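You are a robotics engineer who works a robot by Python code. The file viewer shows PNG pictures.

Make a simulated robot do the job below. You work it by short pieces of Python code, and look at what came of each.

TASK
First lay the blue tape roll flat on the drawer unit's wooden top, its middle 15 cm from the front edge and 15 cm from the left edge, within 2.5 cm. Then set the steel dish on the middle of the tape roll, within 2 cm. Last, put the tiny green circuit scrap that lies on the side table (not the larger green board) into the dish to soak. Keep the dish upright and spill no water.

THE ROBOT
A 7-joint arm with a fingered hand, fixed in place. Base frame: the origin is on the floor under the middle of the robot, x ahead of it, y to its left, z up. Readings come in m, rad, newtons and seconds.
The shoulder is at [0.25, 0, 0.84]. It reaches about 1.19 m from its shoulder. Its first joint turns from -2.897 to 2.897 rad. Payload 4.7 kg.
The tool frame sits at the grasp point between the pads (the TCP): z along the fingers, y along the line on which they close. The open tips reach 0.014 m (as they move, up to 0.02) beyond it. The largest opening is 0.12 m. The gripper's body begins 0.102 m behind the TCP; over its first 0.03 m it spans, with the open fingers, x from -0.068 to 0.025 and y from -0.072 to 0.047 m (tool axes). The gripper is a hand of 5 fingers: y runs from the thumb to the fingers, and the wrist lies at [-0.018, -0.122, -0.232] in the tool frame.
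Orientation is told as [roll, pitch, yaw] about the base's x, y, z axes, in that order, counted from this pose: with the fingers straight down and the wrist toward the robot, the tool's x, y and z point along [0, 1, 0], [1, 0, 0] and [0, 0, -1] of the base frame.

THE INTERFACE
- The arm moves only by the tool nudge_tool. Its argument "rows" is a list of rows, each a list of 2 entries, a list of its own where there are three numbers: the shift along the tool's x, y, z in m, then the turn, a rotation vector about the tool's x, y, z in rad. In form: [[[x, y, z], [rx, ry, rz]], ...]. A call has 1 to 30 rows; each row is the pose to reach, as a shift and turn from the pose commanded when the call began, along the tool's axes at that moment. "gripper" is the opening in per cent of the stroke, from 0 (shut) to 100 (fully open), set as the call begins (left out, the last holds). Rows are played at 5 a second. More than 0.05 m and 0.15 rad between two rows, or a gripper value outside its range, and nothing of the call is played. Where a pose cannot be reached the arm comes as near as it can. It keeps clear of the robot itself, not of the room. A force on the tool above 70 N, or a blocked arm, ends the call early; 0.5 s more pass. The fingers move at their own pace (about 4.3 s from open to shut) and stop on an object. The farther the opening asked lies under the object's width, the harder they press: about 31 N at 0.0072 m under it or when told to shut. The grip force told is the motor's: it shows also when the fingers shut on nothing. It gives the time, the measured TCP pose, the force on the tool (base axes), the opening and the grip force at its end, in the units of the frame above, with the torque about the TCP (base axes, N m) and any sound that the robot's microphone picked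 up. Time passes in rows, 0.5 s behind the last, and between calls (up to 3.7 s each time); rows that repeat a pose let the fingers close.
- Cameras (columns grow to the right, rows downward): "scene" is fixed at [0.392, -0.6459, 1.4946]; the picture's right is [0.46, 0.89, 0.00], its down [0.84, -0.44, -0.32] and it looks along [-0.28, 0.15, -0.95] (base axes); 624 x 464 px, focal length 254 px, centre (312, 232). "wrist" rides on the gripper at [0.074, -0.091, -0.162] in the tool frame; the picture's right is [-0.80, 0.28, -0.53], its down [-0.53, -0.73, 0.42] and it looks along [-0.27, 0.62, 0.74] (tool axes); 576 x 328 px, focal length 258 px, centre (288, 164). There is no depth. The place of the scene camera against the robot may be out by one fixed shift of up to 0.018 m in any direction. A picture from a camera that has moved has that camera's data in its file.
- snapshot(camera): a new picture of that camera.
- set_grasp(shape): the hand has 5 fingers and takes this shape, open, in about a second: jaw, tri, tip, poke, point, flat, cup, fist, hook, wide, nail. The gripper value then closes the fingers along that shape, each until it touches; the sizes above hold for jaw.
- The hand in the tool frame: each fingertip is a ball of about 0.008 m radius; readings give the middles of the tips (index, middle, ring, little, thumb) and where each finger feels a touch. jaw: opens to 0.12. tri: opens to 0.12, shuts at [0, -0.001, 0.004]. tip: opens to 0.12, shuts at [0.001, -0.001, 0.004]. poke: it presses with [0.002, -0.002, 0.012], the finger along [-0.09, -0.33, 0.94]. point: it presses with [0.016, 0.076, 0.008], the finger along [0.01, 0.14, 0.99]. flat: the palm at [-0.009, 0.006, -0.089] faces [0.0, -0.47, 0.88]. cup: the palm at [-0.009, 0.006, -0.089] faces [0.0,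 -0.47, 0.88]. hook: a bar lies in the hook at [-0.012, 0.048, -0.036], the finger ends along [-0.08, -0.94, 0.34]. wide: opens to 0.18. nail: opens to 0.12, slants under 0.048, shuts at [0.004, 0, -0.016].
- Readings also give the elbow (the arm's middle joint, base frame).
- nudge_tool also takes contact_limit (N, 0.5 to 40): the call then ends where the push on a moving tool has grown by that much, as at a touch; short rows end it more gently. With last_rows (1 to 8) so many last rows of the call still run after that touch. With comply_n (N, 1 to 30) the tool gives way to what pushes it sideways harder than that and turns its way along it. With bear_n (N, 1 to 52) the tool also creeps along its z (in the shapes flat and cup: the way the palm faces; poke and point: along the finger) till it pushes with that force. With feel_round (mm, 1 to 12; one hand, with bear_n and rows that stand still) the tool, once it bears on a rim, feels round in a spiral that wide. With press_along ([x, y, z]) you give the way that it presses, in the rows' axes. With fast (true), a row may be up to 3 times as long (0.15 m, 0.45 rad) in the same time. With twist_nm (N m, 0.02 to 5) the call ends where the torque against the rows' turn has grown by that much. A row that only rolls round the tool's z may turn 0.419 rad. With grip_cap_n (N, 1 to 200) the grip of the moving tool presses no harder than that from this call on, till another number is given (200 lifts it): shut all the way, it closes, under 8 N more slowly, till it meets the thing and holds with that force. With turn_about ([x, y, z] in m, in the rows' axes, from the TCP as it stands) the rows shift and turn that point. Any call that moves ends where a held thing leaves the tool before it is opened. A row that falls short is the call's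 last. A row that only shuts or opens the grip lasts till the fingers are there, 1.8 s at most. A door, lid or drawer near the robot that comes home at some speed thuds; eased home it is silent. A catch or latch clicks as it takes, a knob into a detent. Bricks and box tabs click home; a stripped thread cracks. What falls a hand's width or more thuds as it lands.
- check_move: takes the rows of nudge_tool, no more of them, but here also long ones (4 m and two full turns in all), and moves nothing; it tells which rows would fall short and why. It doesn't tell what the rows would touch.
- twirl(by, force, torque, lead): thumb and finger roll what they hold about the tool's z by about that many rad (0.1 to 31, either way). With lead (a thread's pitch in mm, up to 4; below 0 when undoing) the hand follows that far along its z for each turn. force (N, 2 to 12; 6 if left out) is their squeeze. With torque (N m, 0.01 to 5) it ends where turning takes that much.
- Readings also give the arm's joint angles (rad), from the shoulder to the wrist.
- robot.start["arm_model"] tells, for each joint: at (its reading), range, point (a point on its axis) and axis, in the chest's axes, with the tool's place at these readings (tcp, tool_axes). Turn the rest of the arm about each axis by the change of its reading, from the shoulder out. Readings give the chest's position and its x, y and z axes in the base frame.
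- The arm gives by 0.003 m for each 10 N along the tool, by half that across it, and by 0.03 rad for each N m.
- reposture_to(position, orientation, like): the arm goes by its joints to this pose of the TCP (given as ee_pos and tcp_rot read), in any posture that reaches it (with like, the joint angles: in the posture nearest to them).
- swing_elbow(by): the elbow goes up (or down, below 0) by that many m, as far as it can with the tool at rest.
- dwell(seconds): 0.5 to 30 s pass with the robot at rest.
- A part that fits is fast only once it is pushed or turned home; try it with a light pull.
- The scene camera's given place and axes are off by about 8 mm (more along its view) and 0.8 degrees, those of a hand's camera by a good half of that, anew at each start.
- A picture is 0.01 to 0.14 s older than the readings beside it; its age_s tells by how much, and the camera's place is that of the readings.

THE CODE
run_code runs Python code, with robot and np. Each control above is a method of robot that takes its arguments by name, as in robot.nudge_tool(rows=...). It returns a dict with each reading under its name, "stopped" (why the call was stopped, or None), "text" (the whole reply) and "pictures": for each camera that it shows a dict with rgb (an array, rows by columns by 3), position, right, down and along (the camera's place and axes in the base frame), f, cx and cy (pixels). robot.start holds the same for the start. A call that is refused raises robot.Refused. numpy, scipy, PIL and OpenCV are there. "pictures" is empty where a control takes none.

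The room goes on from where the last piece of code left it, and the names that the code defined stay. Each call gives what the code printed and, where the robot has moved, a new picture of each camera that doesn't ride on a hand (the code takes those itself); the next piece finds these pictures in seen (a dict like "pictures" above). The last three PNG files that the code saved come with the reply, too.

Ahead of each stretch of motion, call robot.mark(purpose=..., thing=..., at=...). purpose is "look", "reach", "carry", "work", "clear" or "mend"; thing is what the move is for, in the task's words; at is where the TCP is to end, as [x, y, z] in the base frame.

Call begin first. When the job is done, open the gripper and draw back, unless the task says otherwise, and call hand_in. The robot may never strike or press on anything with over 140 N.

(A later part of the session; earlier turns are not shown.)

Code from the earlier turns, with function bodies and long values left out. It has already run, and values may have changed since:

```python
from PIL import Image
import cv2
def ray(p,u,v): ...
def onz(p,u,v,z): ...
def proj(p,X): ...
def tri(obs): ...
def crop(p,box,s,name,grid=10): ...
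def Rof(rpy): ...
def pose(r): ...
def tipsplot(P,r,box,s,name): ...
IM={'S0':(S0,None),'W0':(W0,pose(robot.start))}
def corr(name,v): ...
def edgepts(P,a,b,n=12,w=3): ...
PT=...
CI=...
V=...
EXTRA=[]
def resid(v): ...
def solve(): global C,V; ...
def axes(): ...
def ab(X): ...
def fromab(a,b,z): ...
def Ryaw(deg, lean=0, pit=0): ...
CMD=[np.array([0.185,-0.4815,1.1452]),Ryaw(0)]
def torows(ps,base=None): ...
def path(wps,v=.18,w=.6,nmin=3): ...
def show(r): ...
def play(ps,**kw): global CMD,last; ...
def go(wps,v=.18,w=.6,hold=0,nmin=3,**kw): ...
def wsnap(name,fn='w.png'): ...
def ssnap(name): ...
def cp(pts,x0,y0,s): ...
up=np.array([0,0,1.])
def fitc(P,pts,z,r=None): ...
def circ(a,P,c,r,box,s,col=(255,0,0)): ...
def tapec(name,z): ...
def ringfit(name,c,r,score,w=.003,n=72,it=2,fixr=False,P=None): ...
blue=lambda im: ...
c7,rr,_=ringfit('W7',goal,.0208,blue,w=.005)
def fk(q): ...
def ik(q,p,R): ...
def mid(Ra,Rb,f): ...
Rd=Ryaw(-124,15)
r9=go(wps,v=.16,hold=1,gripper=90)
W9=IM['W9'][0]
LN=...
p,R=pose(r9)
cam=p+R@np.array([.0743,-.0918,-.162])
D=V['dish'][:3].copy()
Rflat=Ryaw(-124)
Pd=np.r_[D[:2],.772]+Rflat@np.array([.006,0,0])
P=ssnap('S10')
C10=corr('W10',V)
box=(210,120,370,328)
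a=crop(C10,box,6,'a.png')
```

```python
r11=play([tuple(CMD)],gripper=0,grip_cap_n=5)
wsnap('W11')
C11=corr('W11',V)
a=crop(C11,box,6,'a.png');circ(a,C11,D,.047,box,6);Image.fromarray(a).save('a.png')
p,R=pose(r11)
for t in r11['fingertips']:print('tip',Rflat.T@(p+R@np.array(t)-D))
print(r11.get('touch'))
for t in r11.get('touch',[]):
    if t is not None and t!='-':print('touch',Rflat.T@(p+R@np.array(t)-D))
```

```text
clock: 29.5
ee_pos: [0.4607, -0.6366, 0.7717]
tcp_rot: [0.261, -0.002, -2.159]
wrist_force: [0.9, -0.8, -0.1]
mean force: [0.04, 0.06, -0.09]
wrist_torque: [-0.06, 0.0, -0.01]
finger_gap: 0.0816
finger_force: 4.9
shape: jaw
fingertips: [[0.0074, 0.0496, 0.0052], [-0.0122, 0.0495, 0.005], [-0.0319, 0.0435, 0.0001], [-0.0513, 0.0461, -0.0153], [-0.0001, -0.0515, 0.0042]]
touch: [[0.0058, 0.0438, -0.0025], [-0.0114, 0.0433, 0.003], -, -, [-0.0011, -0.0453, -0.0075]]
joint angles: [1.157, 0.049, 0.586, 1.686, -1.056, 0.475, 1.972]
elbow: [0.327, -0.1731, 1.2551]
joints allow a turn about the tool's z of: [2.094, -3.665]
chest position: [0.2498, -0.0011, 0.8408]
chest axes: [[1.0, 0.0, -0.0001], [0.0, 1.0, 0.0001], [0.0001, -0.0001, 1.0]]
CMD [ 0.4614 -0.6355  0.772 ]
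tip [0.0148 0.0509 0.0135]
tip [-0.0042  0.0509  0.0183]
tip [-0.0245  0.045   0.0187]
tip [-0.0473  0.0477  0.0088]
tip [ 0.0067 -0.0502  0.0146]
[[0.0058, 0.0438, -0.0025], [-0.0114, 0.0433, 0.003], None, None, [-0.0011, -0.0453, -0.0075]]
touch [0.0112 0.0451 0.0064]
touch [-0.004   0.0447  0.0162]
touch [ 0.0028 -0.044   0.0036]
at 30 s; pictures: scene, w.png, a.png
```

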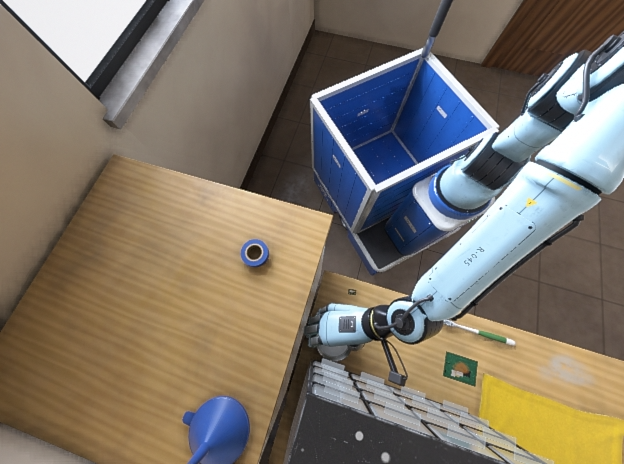

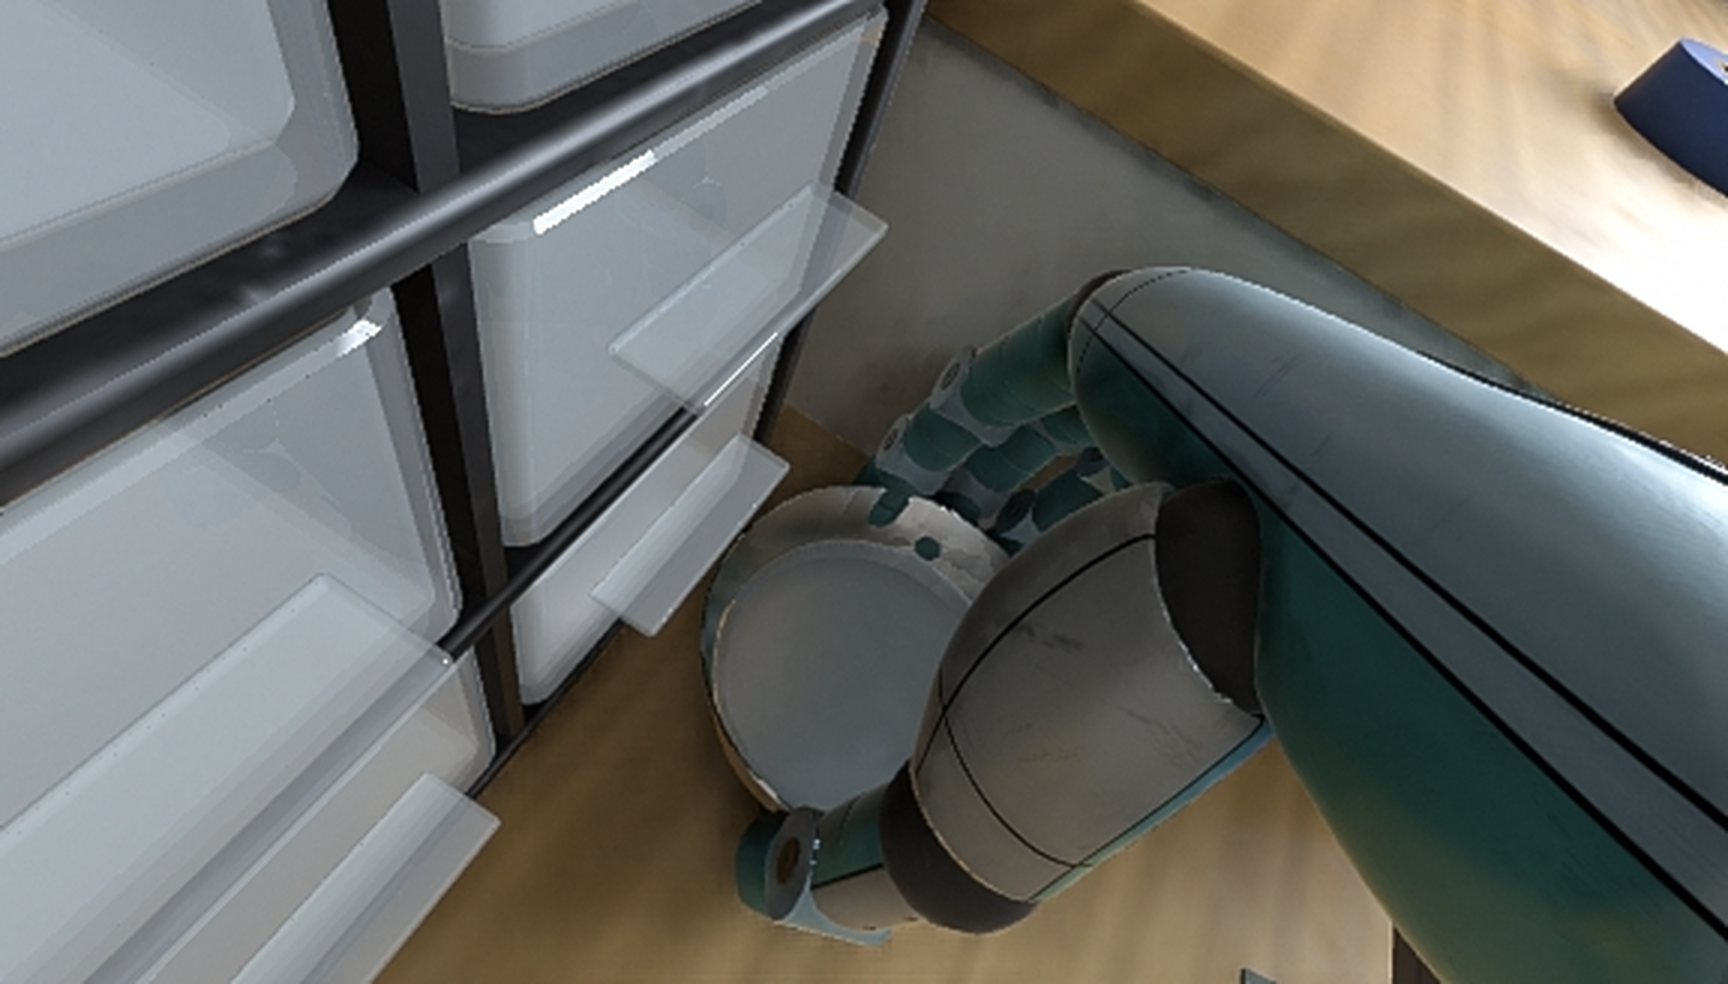

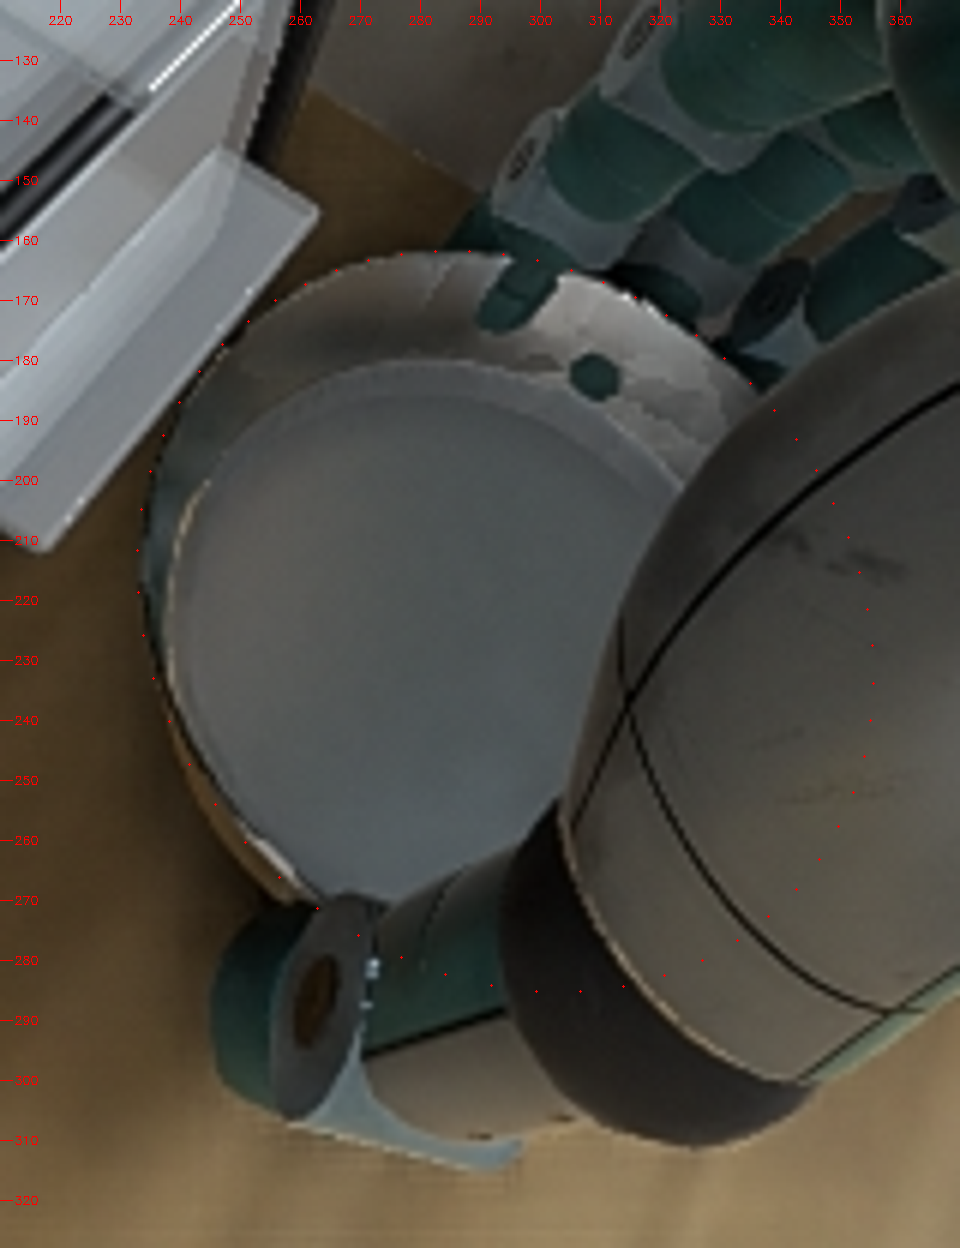

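```python
A,B=axes();p0=CMD[0].copy();T3=V['tape2'][:3].copy()
robot.mark(purpose='carry',thing='steel dish',at=[float(T3[0]+.005),float(T3[1]-.003),.938])
r12=go([(p0+.005*up-.003*A+.001*B,Rd),(p0+.008*up-.016*A+.005*B,Rd),(p0+.016*up-.035*A+.012*B,Rd)],v=.035,hold=2)
wsnap('W12');C12=corr('W12',V)
a=crop(C12,box,6,'a.png');circ(a,C11,D,.047,box,6);Image.fromarray(a).save('a.png')
```

```text
clock: 32.1
ee_pos: [0.4454, -0.6021, 0.7884]
tcp_rot: [0.261, -0.002, -2.159]
wrist_force: [-0.2, 0.2, -1.6]
mean force: [0.13, 0.14, -1.49]
wrist_torque: [0.0, -0.03, 0.02]
finger_gap: 0.0812
finger_force: 5.4
shape: jaw
fingertips: [[0.0074, 0.0496, 0.0052], [-0.0122, 0.0495, 0.005], [-0.0324, 0.0441, 0.0006], [-0.0514, 0.0465, -0.0143], [-0.0001, -0.0505, 0.0032]]
touch: [[0.0054, 0.0439, -0.0022], [-0.0123, 0.0421, 0.0043], -, -, [-0.0007, -0.0453, -0.0065]]
joint angles: [1.161, -0.045, 0.593, 1.768, -1.047, 0.475, 1.962]
elbow: [0.3112, -0.1389, 1.273]
joints allow a turn about the tool's z of: [2.094, -3.665]
chest position: [0.2498, -0.0011, 0.8408]
chest axes: [[1.0, 0.0, -0.0001], [0.0, 1.0, 0.0001], [0.0001, -0.0001, 1.0]]
CMD [ 0.445  -0.6023  0.788 ]
at 32 s; pictures: scene, w.png, a.png
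```

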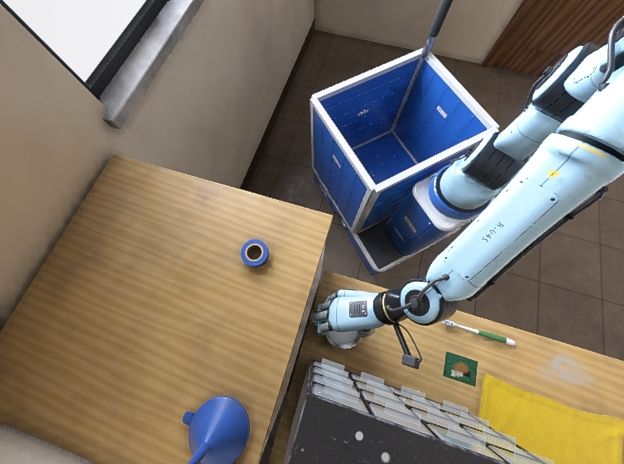

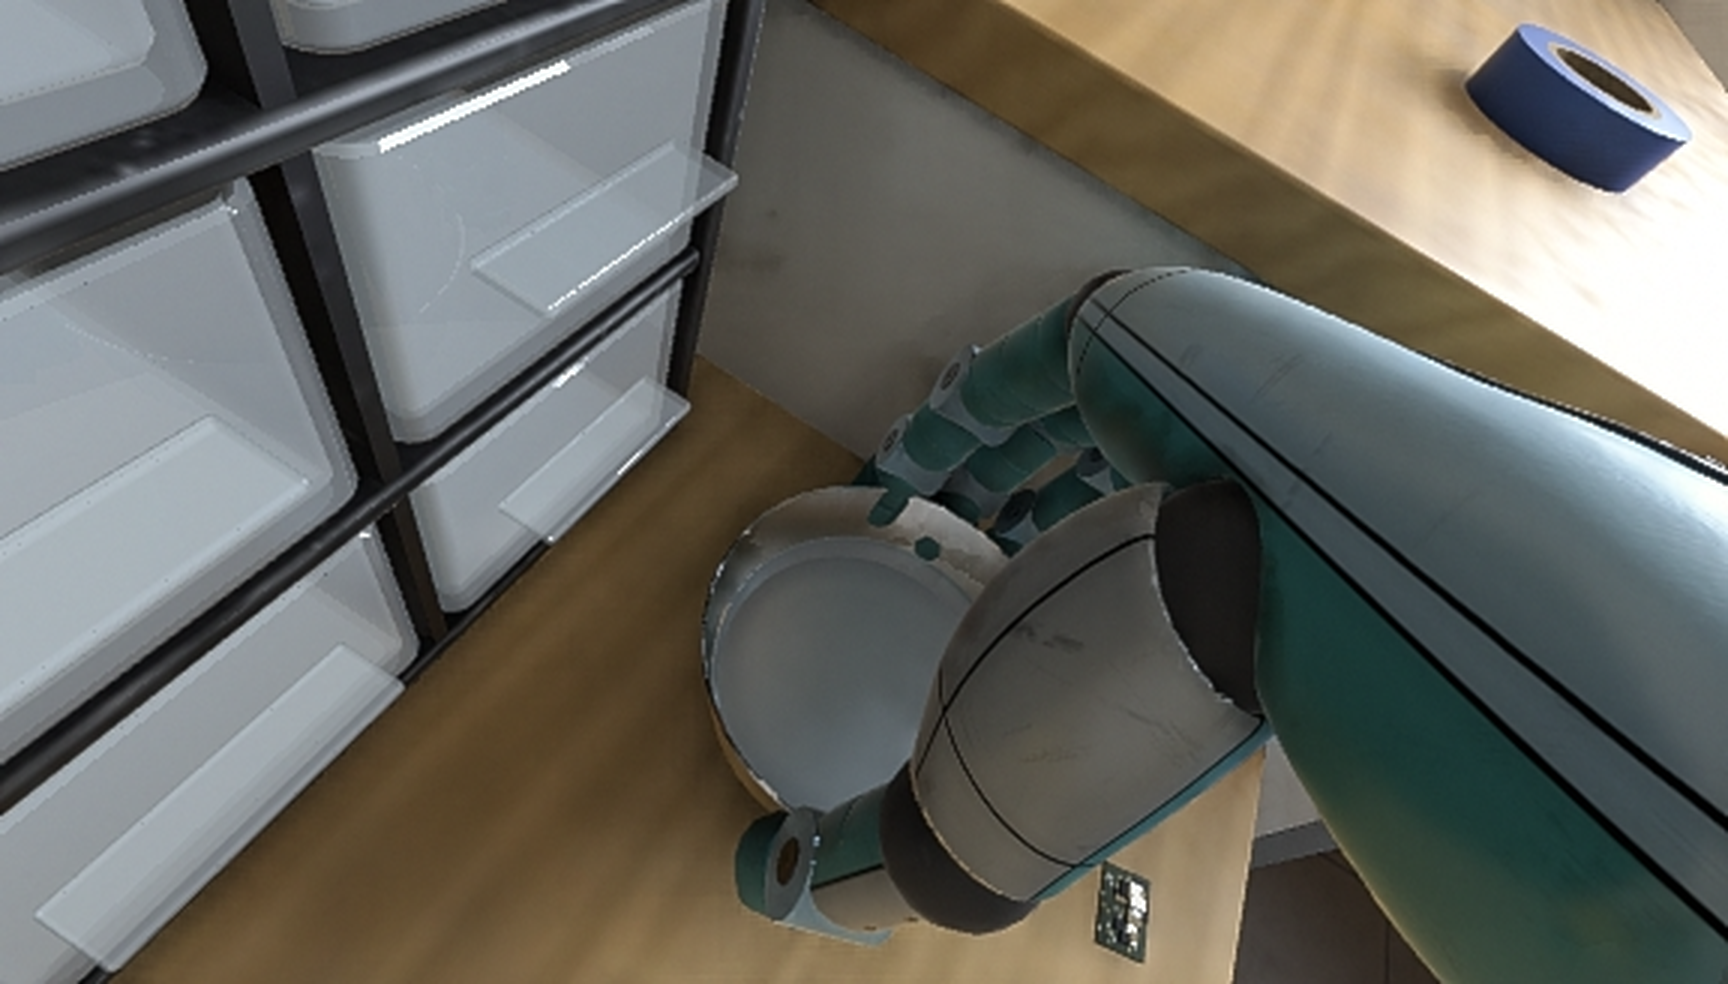

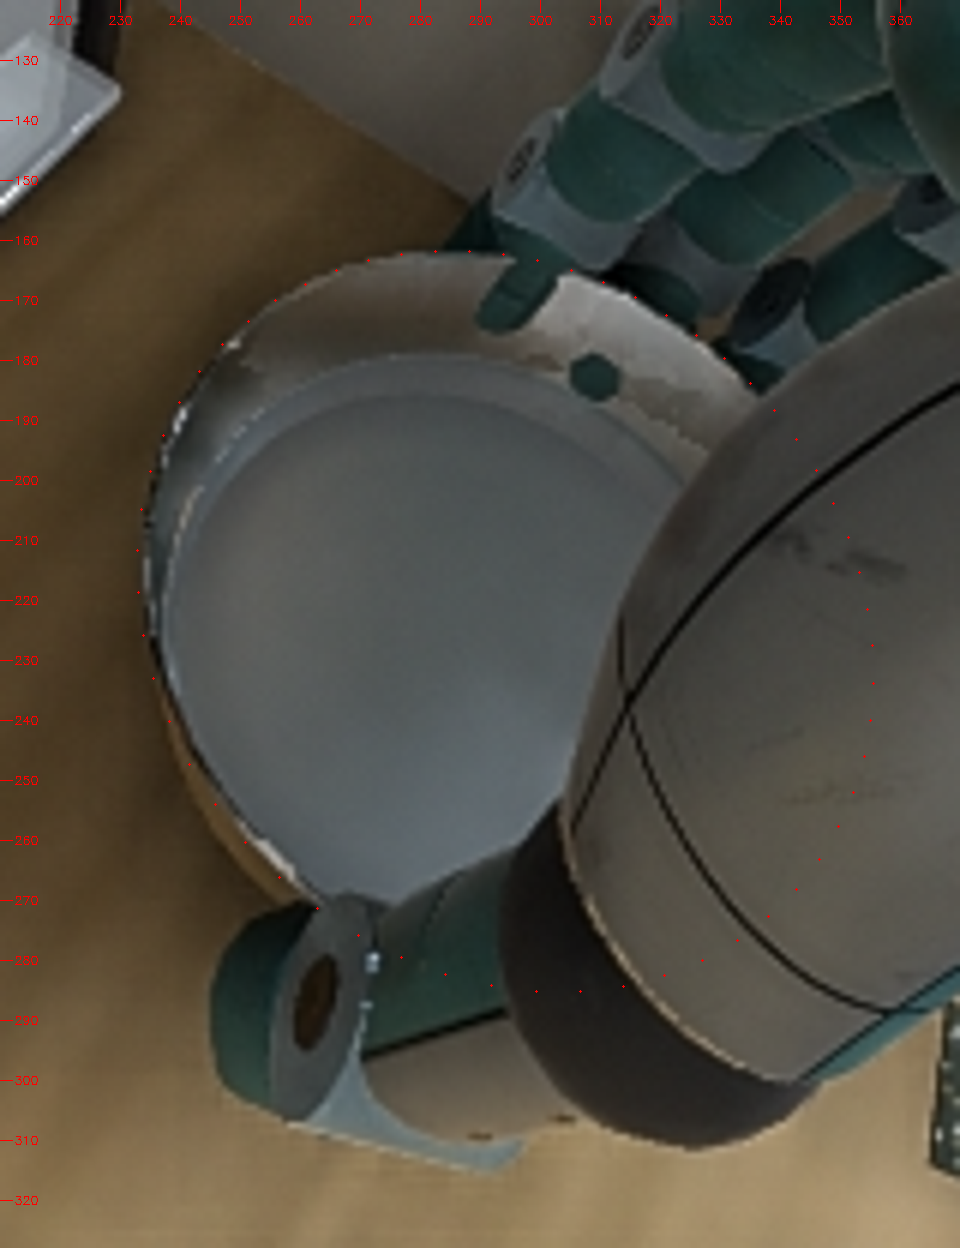

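```python
offs=np.array([-.0058,.0022,0]) # dish centre in level hand axes
p0=CMD[0].copy()
for ye in(-124,-100,-85):
    Re=Ryaw(ye,15);Ge=np.r_[T3[:2],.9157+.0222]-Ryaw(ye)@offs
    wps=[(fromab(.228,.106,.88),Rd),(fromab(.213,.092,.945),mid(Rd,Re,.1)),(fromab(.19,.01,.968),mid(Rd,Re,.45)),(Ge+.024*up+.012*B+.003*A,mid(Rd,Re,.97)),(Ge+.005*up,Re)]
    ps=path(wps,v=.092);q=r12['joint angles'];Q=[q]
    for p,R in ps:q=ik(q,p,R);Q.append(q)
    Q=np.array(Q);PP=np.array([p0,p0]+[p for p,R in ps]+[ps[-1][0]])
    print(ye,len(ps),'j6min',Q[:,5].min(),'maxstep',np.abs(np.diff(Q,axis=0)).max(0),'acc',np.abs(np.diff(PP,2,axis=0)).max(0)/.04)
print(ab(PP))
crop(C12,(350,275,400,328),18,'a.png')
```

```text
-124 28 j6min 0.475 maxstep [0.0382 0.0205 0.0301 0.0171 0.0423 0.0233 0.0591] acc [0.096  0.1119 0.1619]
-100 27 j6min 0.475 maxstep [0.0489 0.0236 0.0312 0.028  0.0984 0.0254 0.143 ] acc [0.0914 0.1066 0.1664]
-85 27 j6min 0.475 maxstep [0.0548 0.0286 0.0315 0.0374 0.1362 0.0397 0.204 ] acc [0.0923 0.1071 0.1663]
[[ 0.2501  0.1041  0.788 ]
 [ 0.2501  0.1041  0.788 ]
 [ 0.2492  0.1046  0.7913]
 [ 0.2468  0.1059  0.8007]
 [ 0.2432  0.1073  0.8148]
 [ 0.2388  0.1083  0.8313]
 [ 0.2346  0.1085  0.8481]
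 [ 0.2308  0.1076  0.8648]
 [ 0.2278  0.1058  0.8814]
 [ 0.2248  0.1032  0.9   ]
 [ 0.2214  0.1001  0.9192]
 [ 0.2172  0.0961  0.9357]
 [ 0.2123  0.0912  0.946 ]
 [ 0.2073  0.0812  0.9529]
 [ 0.2028  0.0655  0.959 ]
 [ 0.1986  0.0468  0.9638]
 [ 0.1943  0.0273  0.9669]
 [ 0.1898  0.0095  0.968 ]
 [ 0.1849 -0.0075  0.9679]
 [ 0.1797 -0.0255  0.9678]
 [ 0.1742 -0.0439  0.9674]
 [ 0.1688 -0.0622  0.9669]
 [ 0.1636 -0.0799  0.9661]
 [ 0.1587 -0.0965  0.9651]
 [ 0.1544 -0.1116  0.9639]
 [ 0.1509 -0.1242  0.9624]
 [ 0.1487 -0.1329  0.9564]
 [ 0.1475 -0.1377  0.9463]
 [ 0.1471 -0.1393  0.9429]
 [ 0.1471 -0.1393  0.9429]]
at 32 s; pictures: a.png
```

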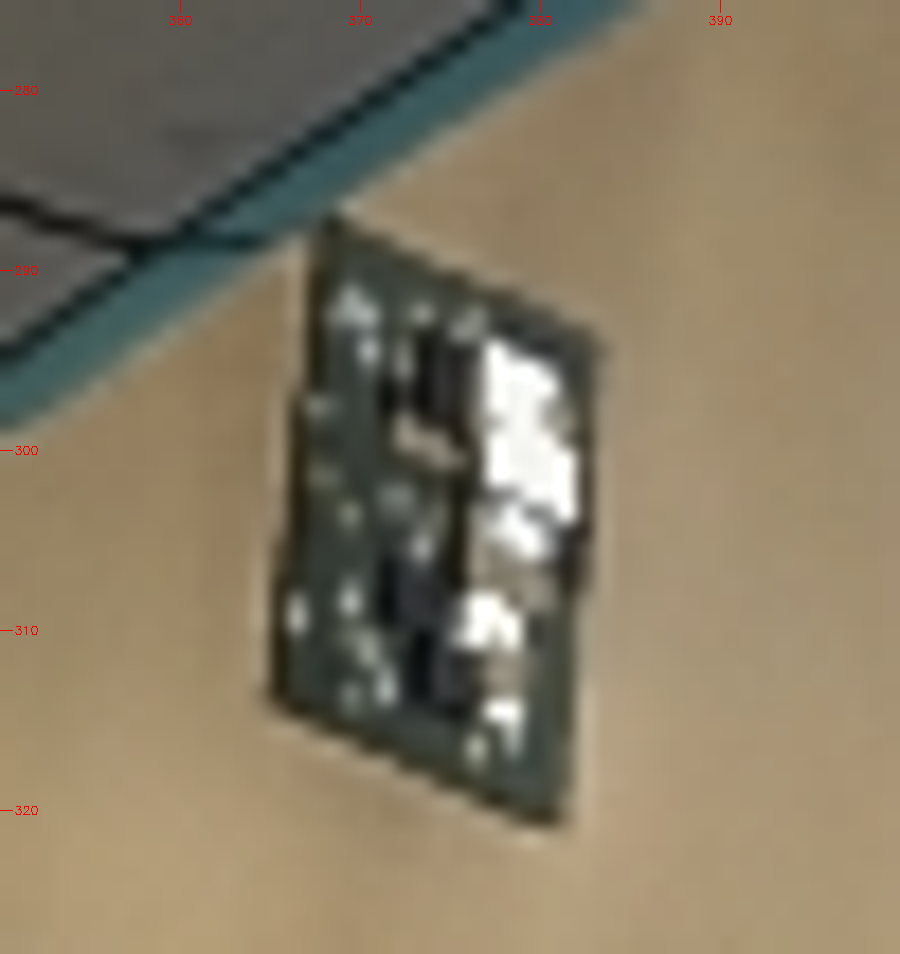

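```python
ye=-112;Re=Ryaw(ye,15);Ge=np.r_[T3[:2],.9157+.0222]-Ryaw(ye)@offs
robot.mark(purpose='carry',thing='steel dish',at=Ge.tolist())
wps=[(fromab(.228,.106,.88),Rd),(fromab(.213,.092,.945),mid(Rd,Re,.1)),(fromab(.19,.01,.968),mid(Rd,Re,.45)),(Ge+.024*up+.012*B+.003*A,mid(Rd,Re,.97)),(Ge+.005*up,Re)]
r13=go(wps,v=.088)
wsnap('W13');C13=corr('W13',V)
a=crop(C13,box,6,'a.png');circ(a,C11,D,.047,box,6);circ(a,C13,T3+.0375*up,.047,box,6,(0,255,0));Image.fromarray(a).save('a.png')
```

```text
clock: 38.3
ee_pos: [0.2006, -0.7064, 0.9425]
tcp_rot: [0.261, -0.004, -1.955]
wrist_force: [-0.7, 0.1, -0.7]
wrist_torque: [0.01, -0.04, -0.04]
finger_gap: 0.0812
finger_force: 5.0
shape: jaw
fingertips: [[0.007, 0.0479, 0.0047], [-0.0122, 0.0495, 0.005], [-0.0324, 0.0441, 0.0006], [-0.0514, 0.0465, -0.0143], [-0.0001, -0.0505, 0.0032]]
touch: [[0.0066, 0.0429, -0.0018], [-0.012, 0.0425, 0.0037], -, -, [-0.0015, -0.0448, -0.0073]]
joint angles: [1.703, 0.105, 0.267, 1.606, 0.105, 0.476, 0.265]
elbow: [0.2289, -0.1536, 1.2957]
joints allow a turn about the tool's z of: [2.269, 0.0]
chest position: [0.2498, -0.0011, 0.8408]
chest axes: [[1.0, 0.0, -0.0001], [0.0, 1.0, 0.0001], [0.0001, -0.0001, 1.0]]
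CMD [ 0.2012 -0.7057  0.9429]
at 39 s; pictures: scene, w.png, a.png
```

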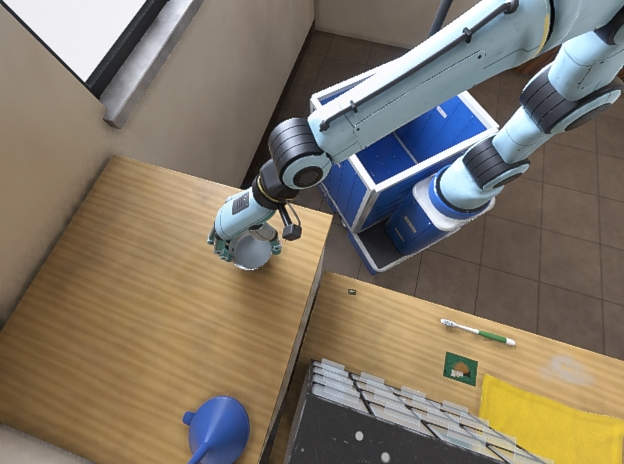

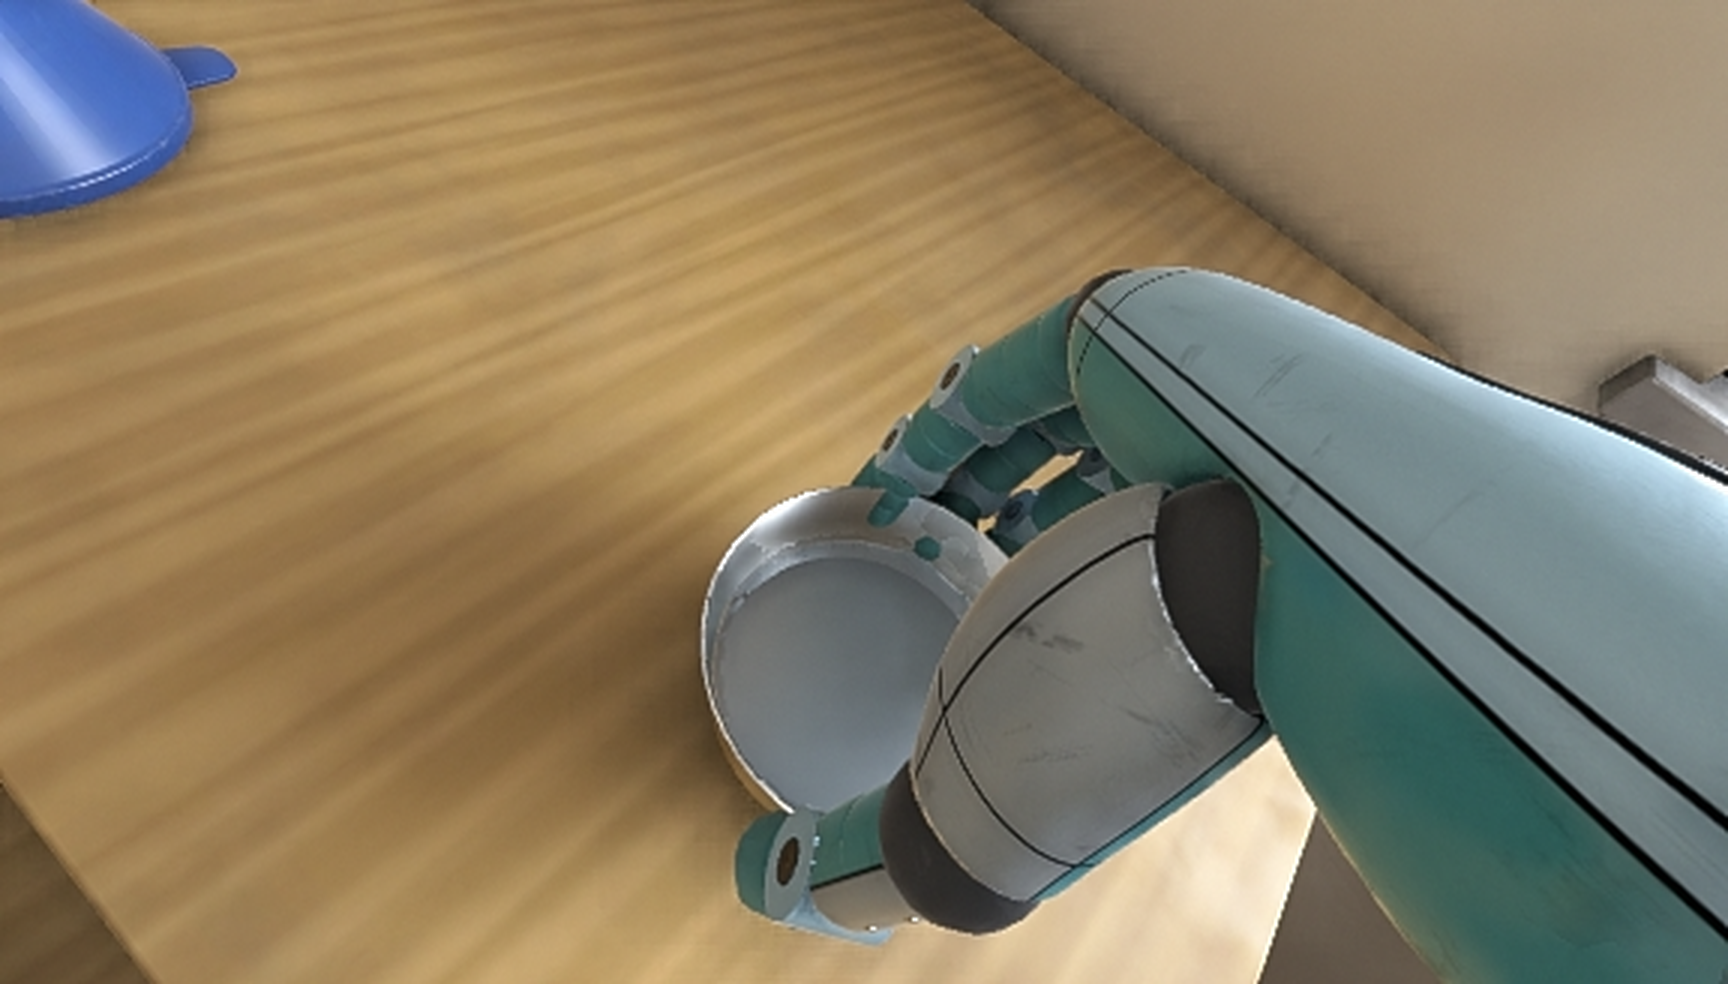

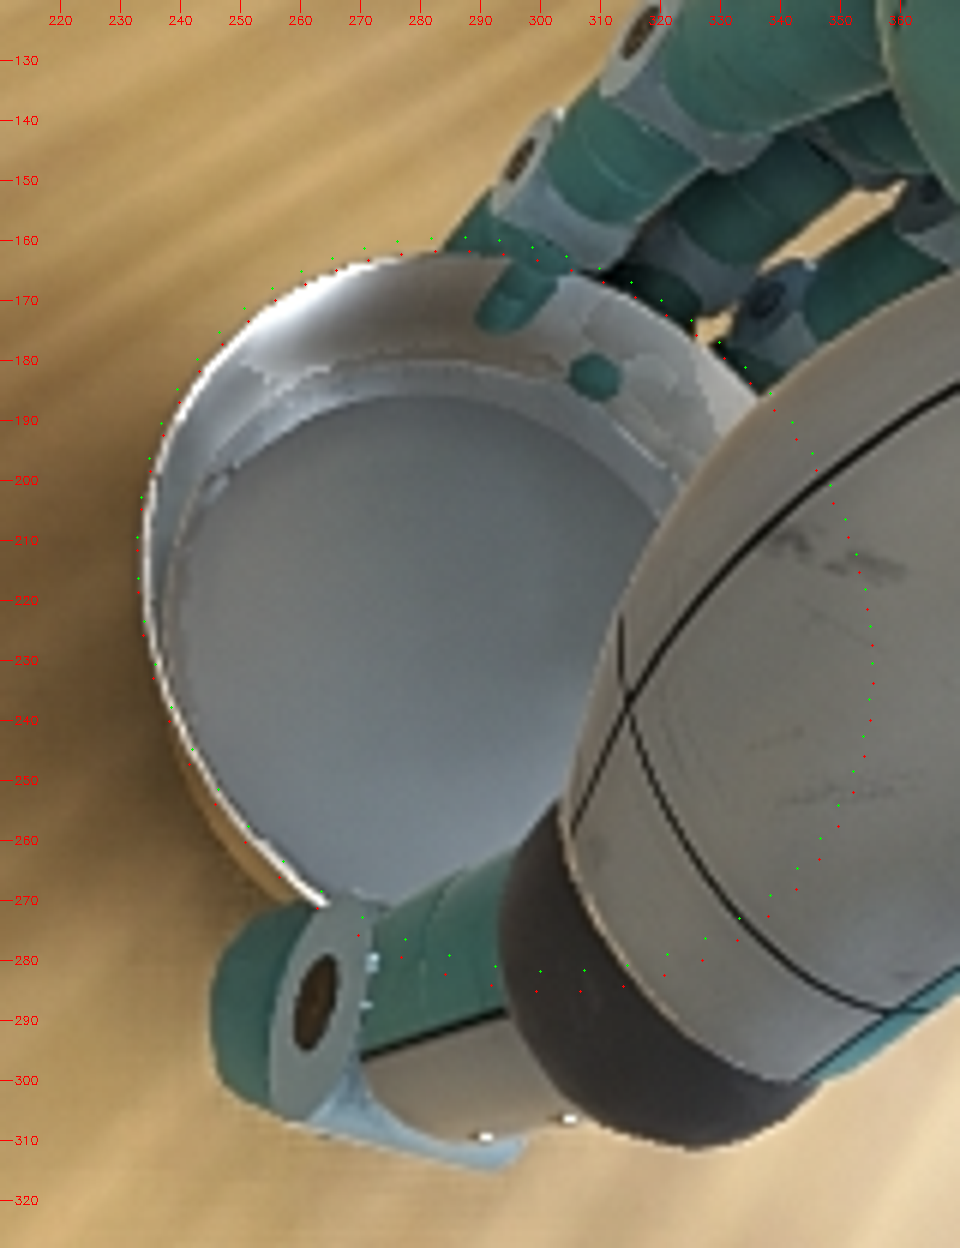

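```python
p0=CMD[0].copy();sh=Ryaw(ye)@np.array([.0005,.001,0])
r14=play([(p0-up*.0014*k+sh*min(1,k/2),Re) for k in range(1,7)],contact_limit=2)
wsnap('W14');C14=corr('W14',V)
a=crop(C14,box,6,'a.png');circ(a,C11,D,.047,box,6);circ(a,C14,T3+.0325*up,.047,box,6,(0,255,0));Image.fromarray(a).save('a.png')
```

```text
clock: 41.1
ee_pos: [0.1994, -0.7078, 0.9347]
tcp_rot: [0.262, -0.004, -1.959]
wrist_force: [-0.2, 0.7, 0.0]
wrist_torque: [-0.01, -0.02, -0.02]
finger_gap: 0.0812
finger_force: 5.0
shape: jaw
fingertips: [[0.007, 0.0479, 0.0047], [-0.0122, 0.0495, 0.005], [-0.0324, 0.0441, 0.0006], [-0.0514, 0.0465, -0.0143], [-0.0001, -0.0505, 0.0032]]
touch: [[0.006, 0.0427, -0.002], [-0.0125, 0.0423, 0.0043], -, -, [-0.0011, -0.0449, -0.007]]
joint angles: [1.703, 0.108, 0.274, 1.609, 0.108, 0.461, 0.262]
elbow: [0.2308, -0.1522, 1.2908]
joints allow a turn about the tool's z of: [2.443, 0.0]
chest position: [0.2498, -0.0011, 0.8408]
chest axes: [[1.0, 0.0, -0.0001], [0.0, 1.0, 0.0001], [0.0001, -0.0001, 1.0]]
CMD [ 0.2013 -0.7068  0.9345]
at 41 s; pictures: scene, w.png, a.png
```

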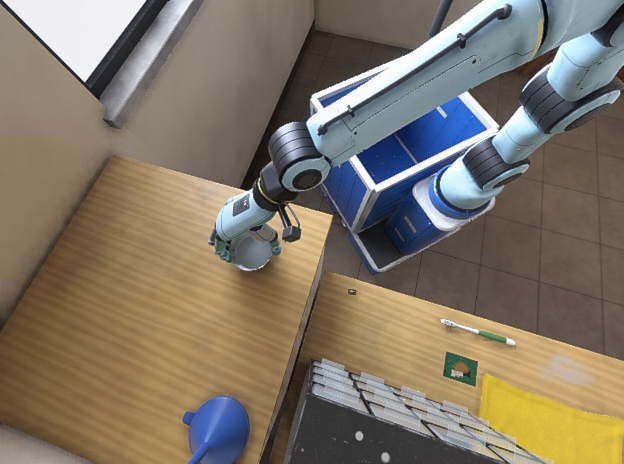

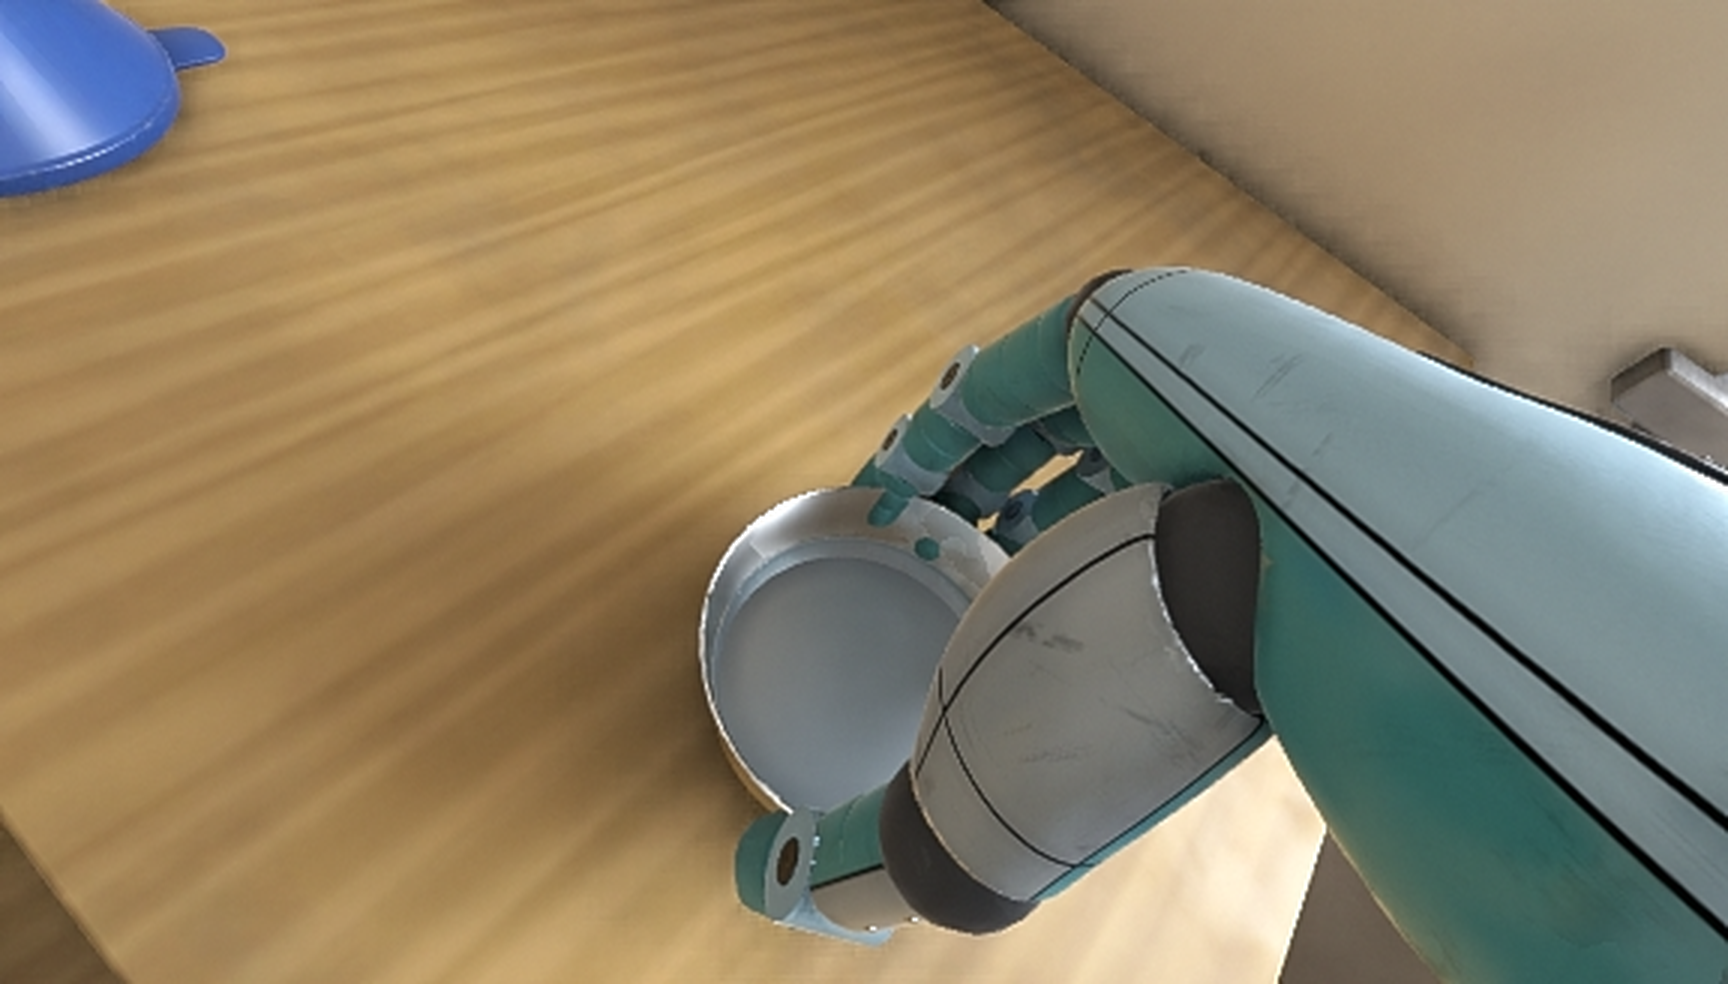

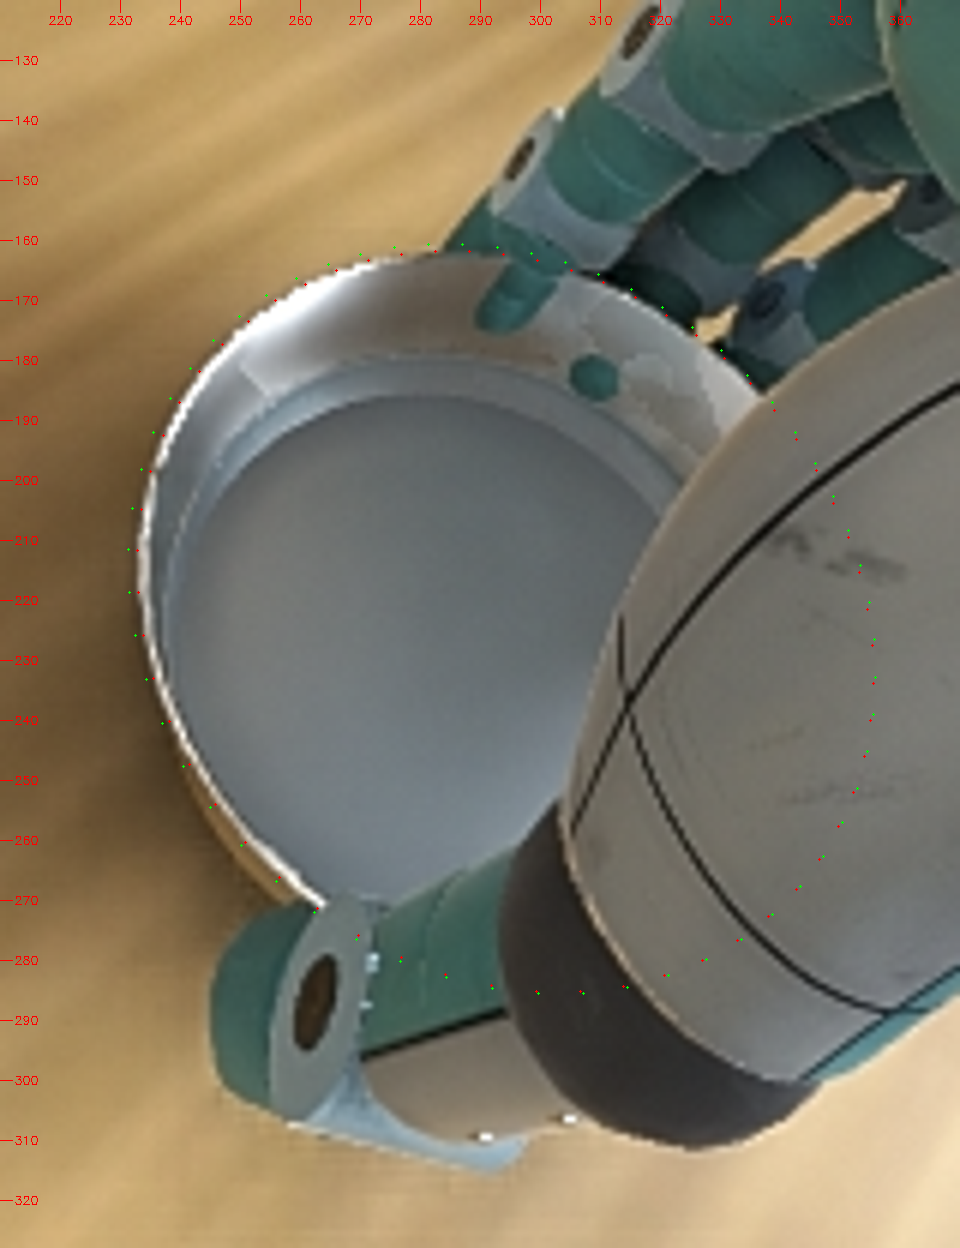

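```python
p0=CMD[0].copy();pe=p0+.06*up+.02*B
robot.mark(purpose='clear',thing='steel dish',at=pe.tolist())
r=play([tuple(CMD)],gripper=92)
assert r['finger_gap']>.104 and not any(r.get('touch') or [])
r15=go([(p0+.036*up,Re),(pe,Ryaw(-104,11))],v=.09,w=.5)
wsnap('W15');C15=corr('W15',V)
bx=(180,130,360,328);a=crop(C15,bx,6,'a.png');circ(a,C15,np.r_[T3[:2],.9455],.047,bx,6,(0,255,0));Image.fromarray(a).save('a.png')
```

```text
clock: 42.5
ee_pos: [0.1997, -0.7079, 0.9346]
tcp_rot: [0.262, -0.003, -1.956]
wrist_force: [-0.5, -0.1, 0.5]
mean force: [0.06, 0.28, -0.08]
wrist_torque: [-0.02, 0.02, 0.01]
finger_gap: 0.1095
finger_force: 0.0
shape: jaw
fingertips: [[0.0071, 0.065, 0.005], [-0.0135, 0.0639, 0.0052], [-0.0318, 0.0644, 0.001], [-0.0497, 0.0605, -0.0188], [0.0006, -0.0642, 0.002]]
joint angles: [1.703, 0.11, 0.274, 1.609, 0.108, 0.461, 0.262]
elbow: [0.2308, -0.1522, 1.2908]
joints allow a turn about the tool's z of: [2.443, 0.0]
chest position: [0.2498, -0.0011, 0.8408]
chest axes: [[1.0, 0.0, -0.0001], [0.0, 1.0, 0.0001], [0.0001, -0.0001, 1.0]]
CMD [ 0.2013 -0.7068  0.9345]
clock: 44.0
ee_pos: [0.2147, -0.6921, 0.9946]
tcp_rot: [0.188, -0.004, -1.814]
wrist_force: [0.9, 0.0, 0.0]
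wrist_torque: [-0.01, 0.0, 0.0]
finger_gap: 0.1093
finger_force: 0.0
shape: jaw
fingertips: [[0.0069, 0.0628, 0.0057], [-0.0135, 0.0639, 0.0052], [-0.0318, 0.0644, 0.001], [-0.0497, 0.0605, -0.0188], [0.0006, -0.0642, 0.002]]
joint angles: [1.686, 0.086, 0.22, 1.557, 0.122, 0.614, 0.117]
elbow: [0.2339, -0.1353, 1.3023]
joints allow a turn about the tool's z of: [2.094, -2.443]
chest position: [0.2498, -0.0011, 0.8408]
chest axes: [[1.0, 0.0, -0.0001], [0.0, 1.0, 0.0001], [0.0001, -0.0001, 1.0]]
CMD [ 0.2153 -0.6926  0.9945]
at 44 s; pictures: scene, w.png, a.png
```

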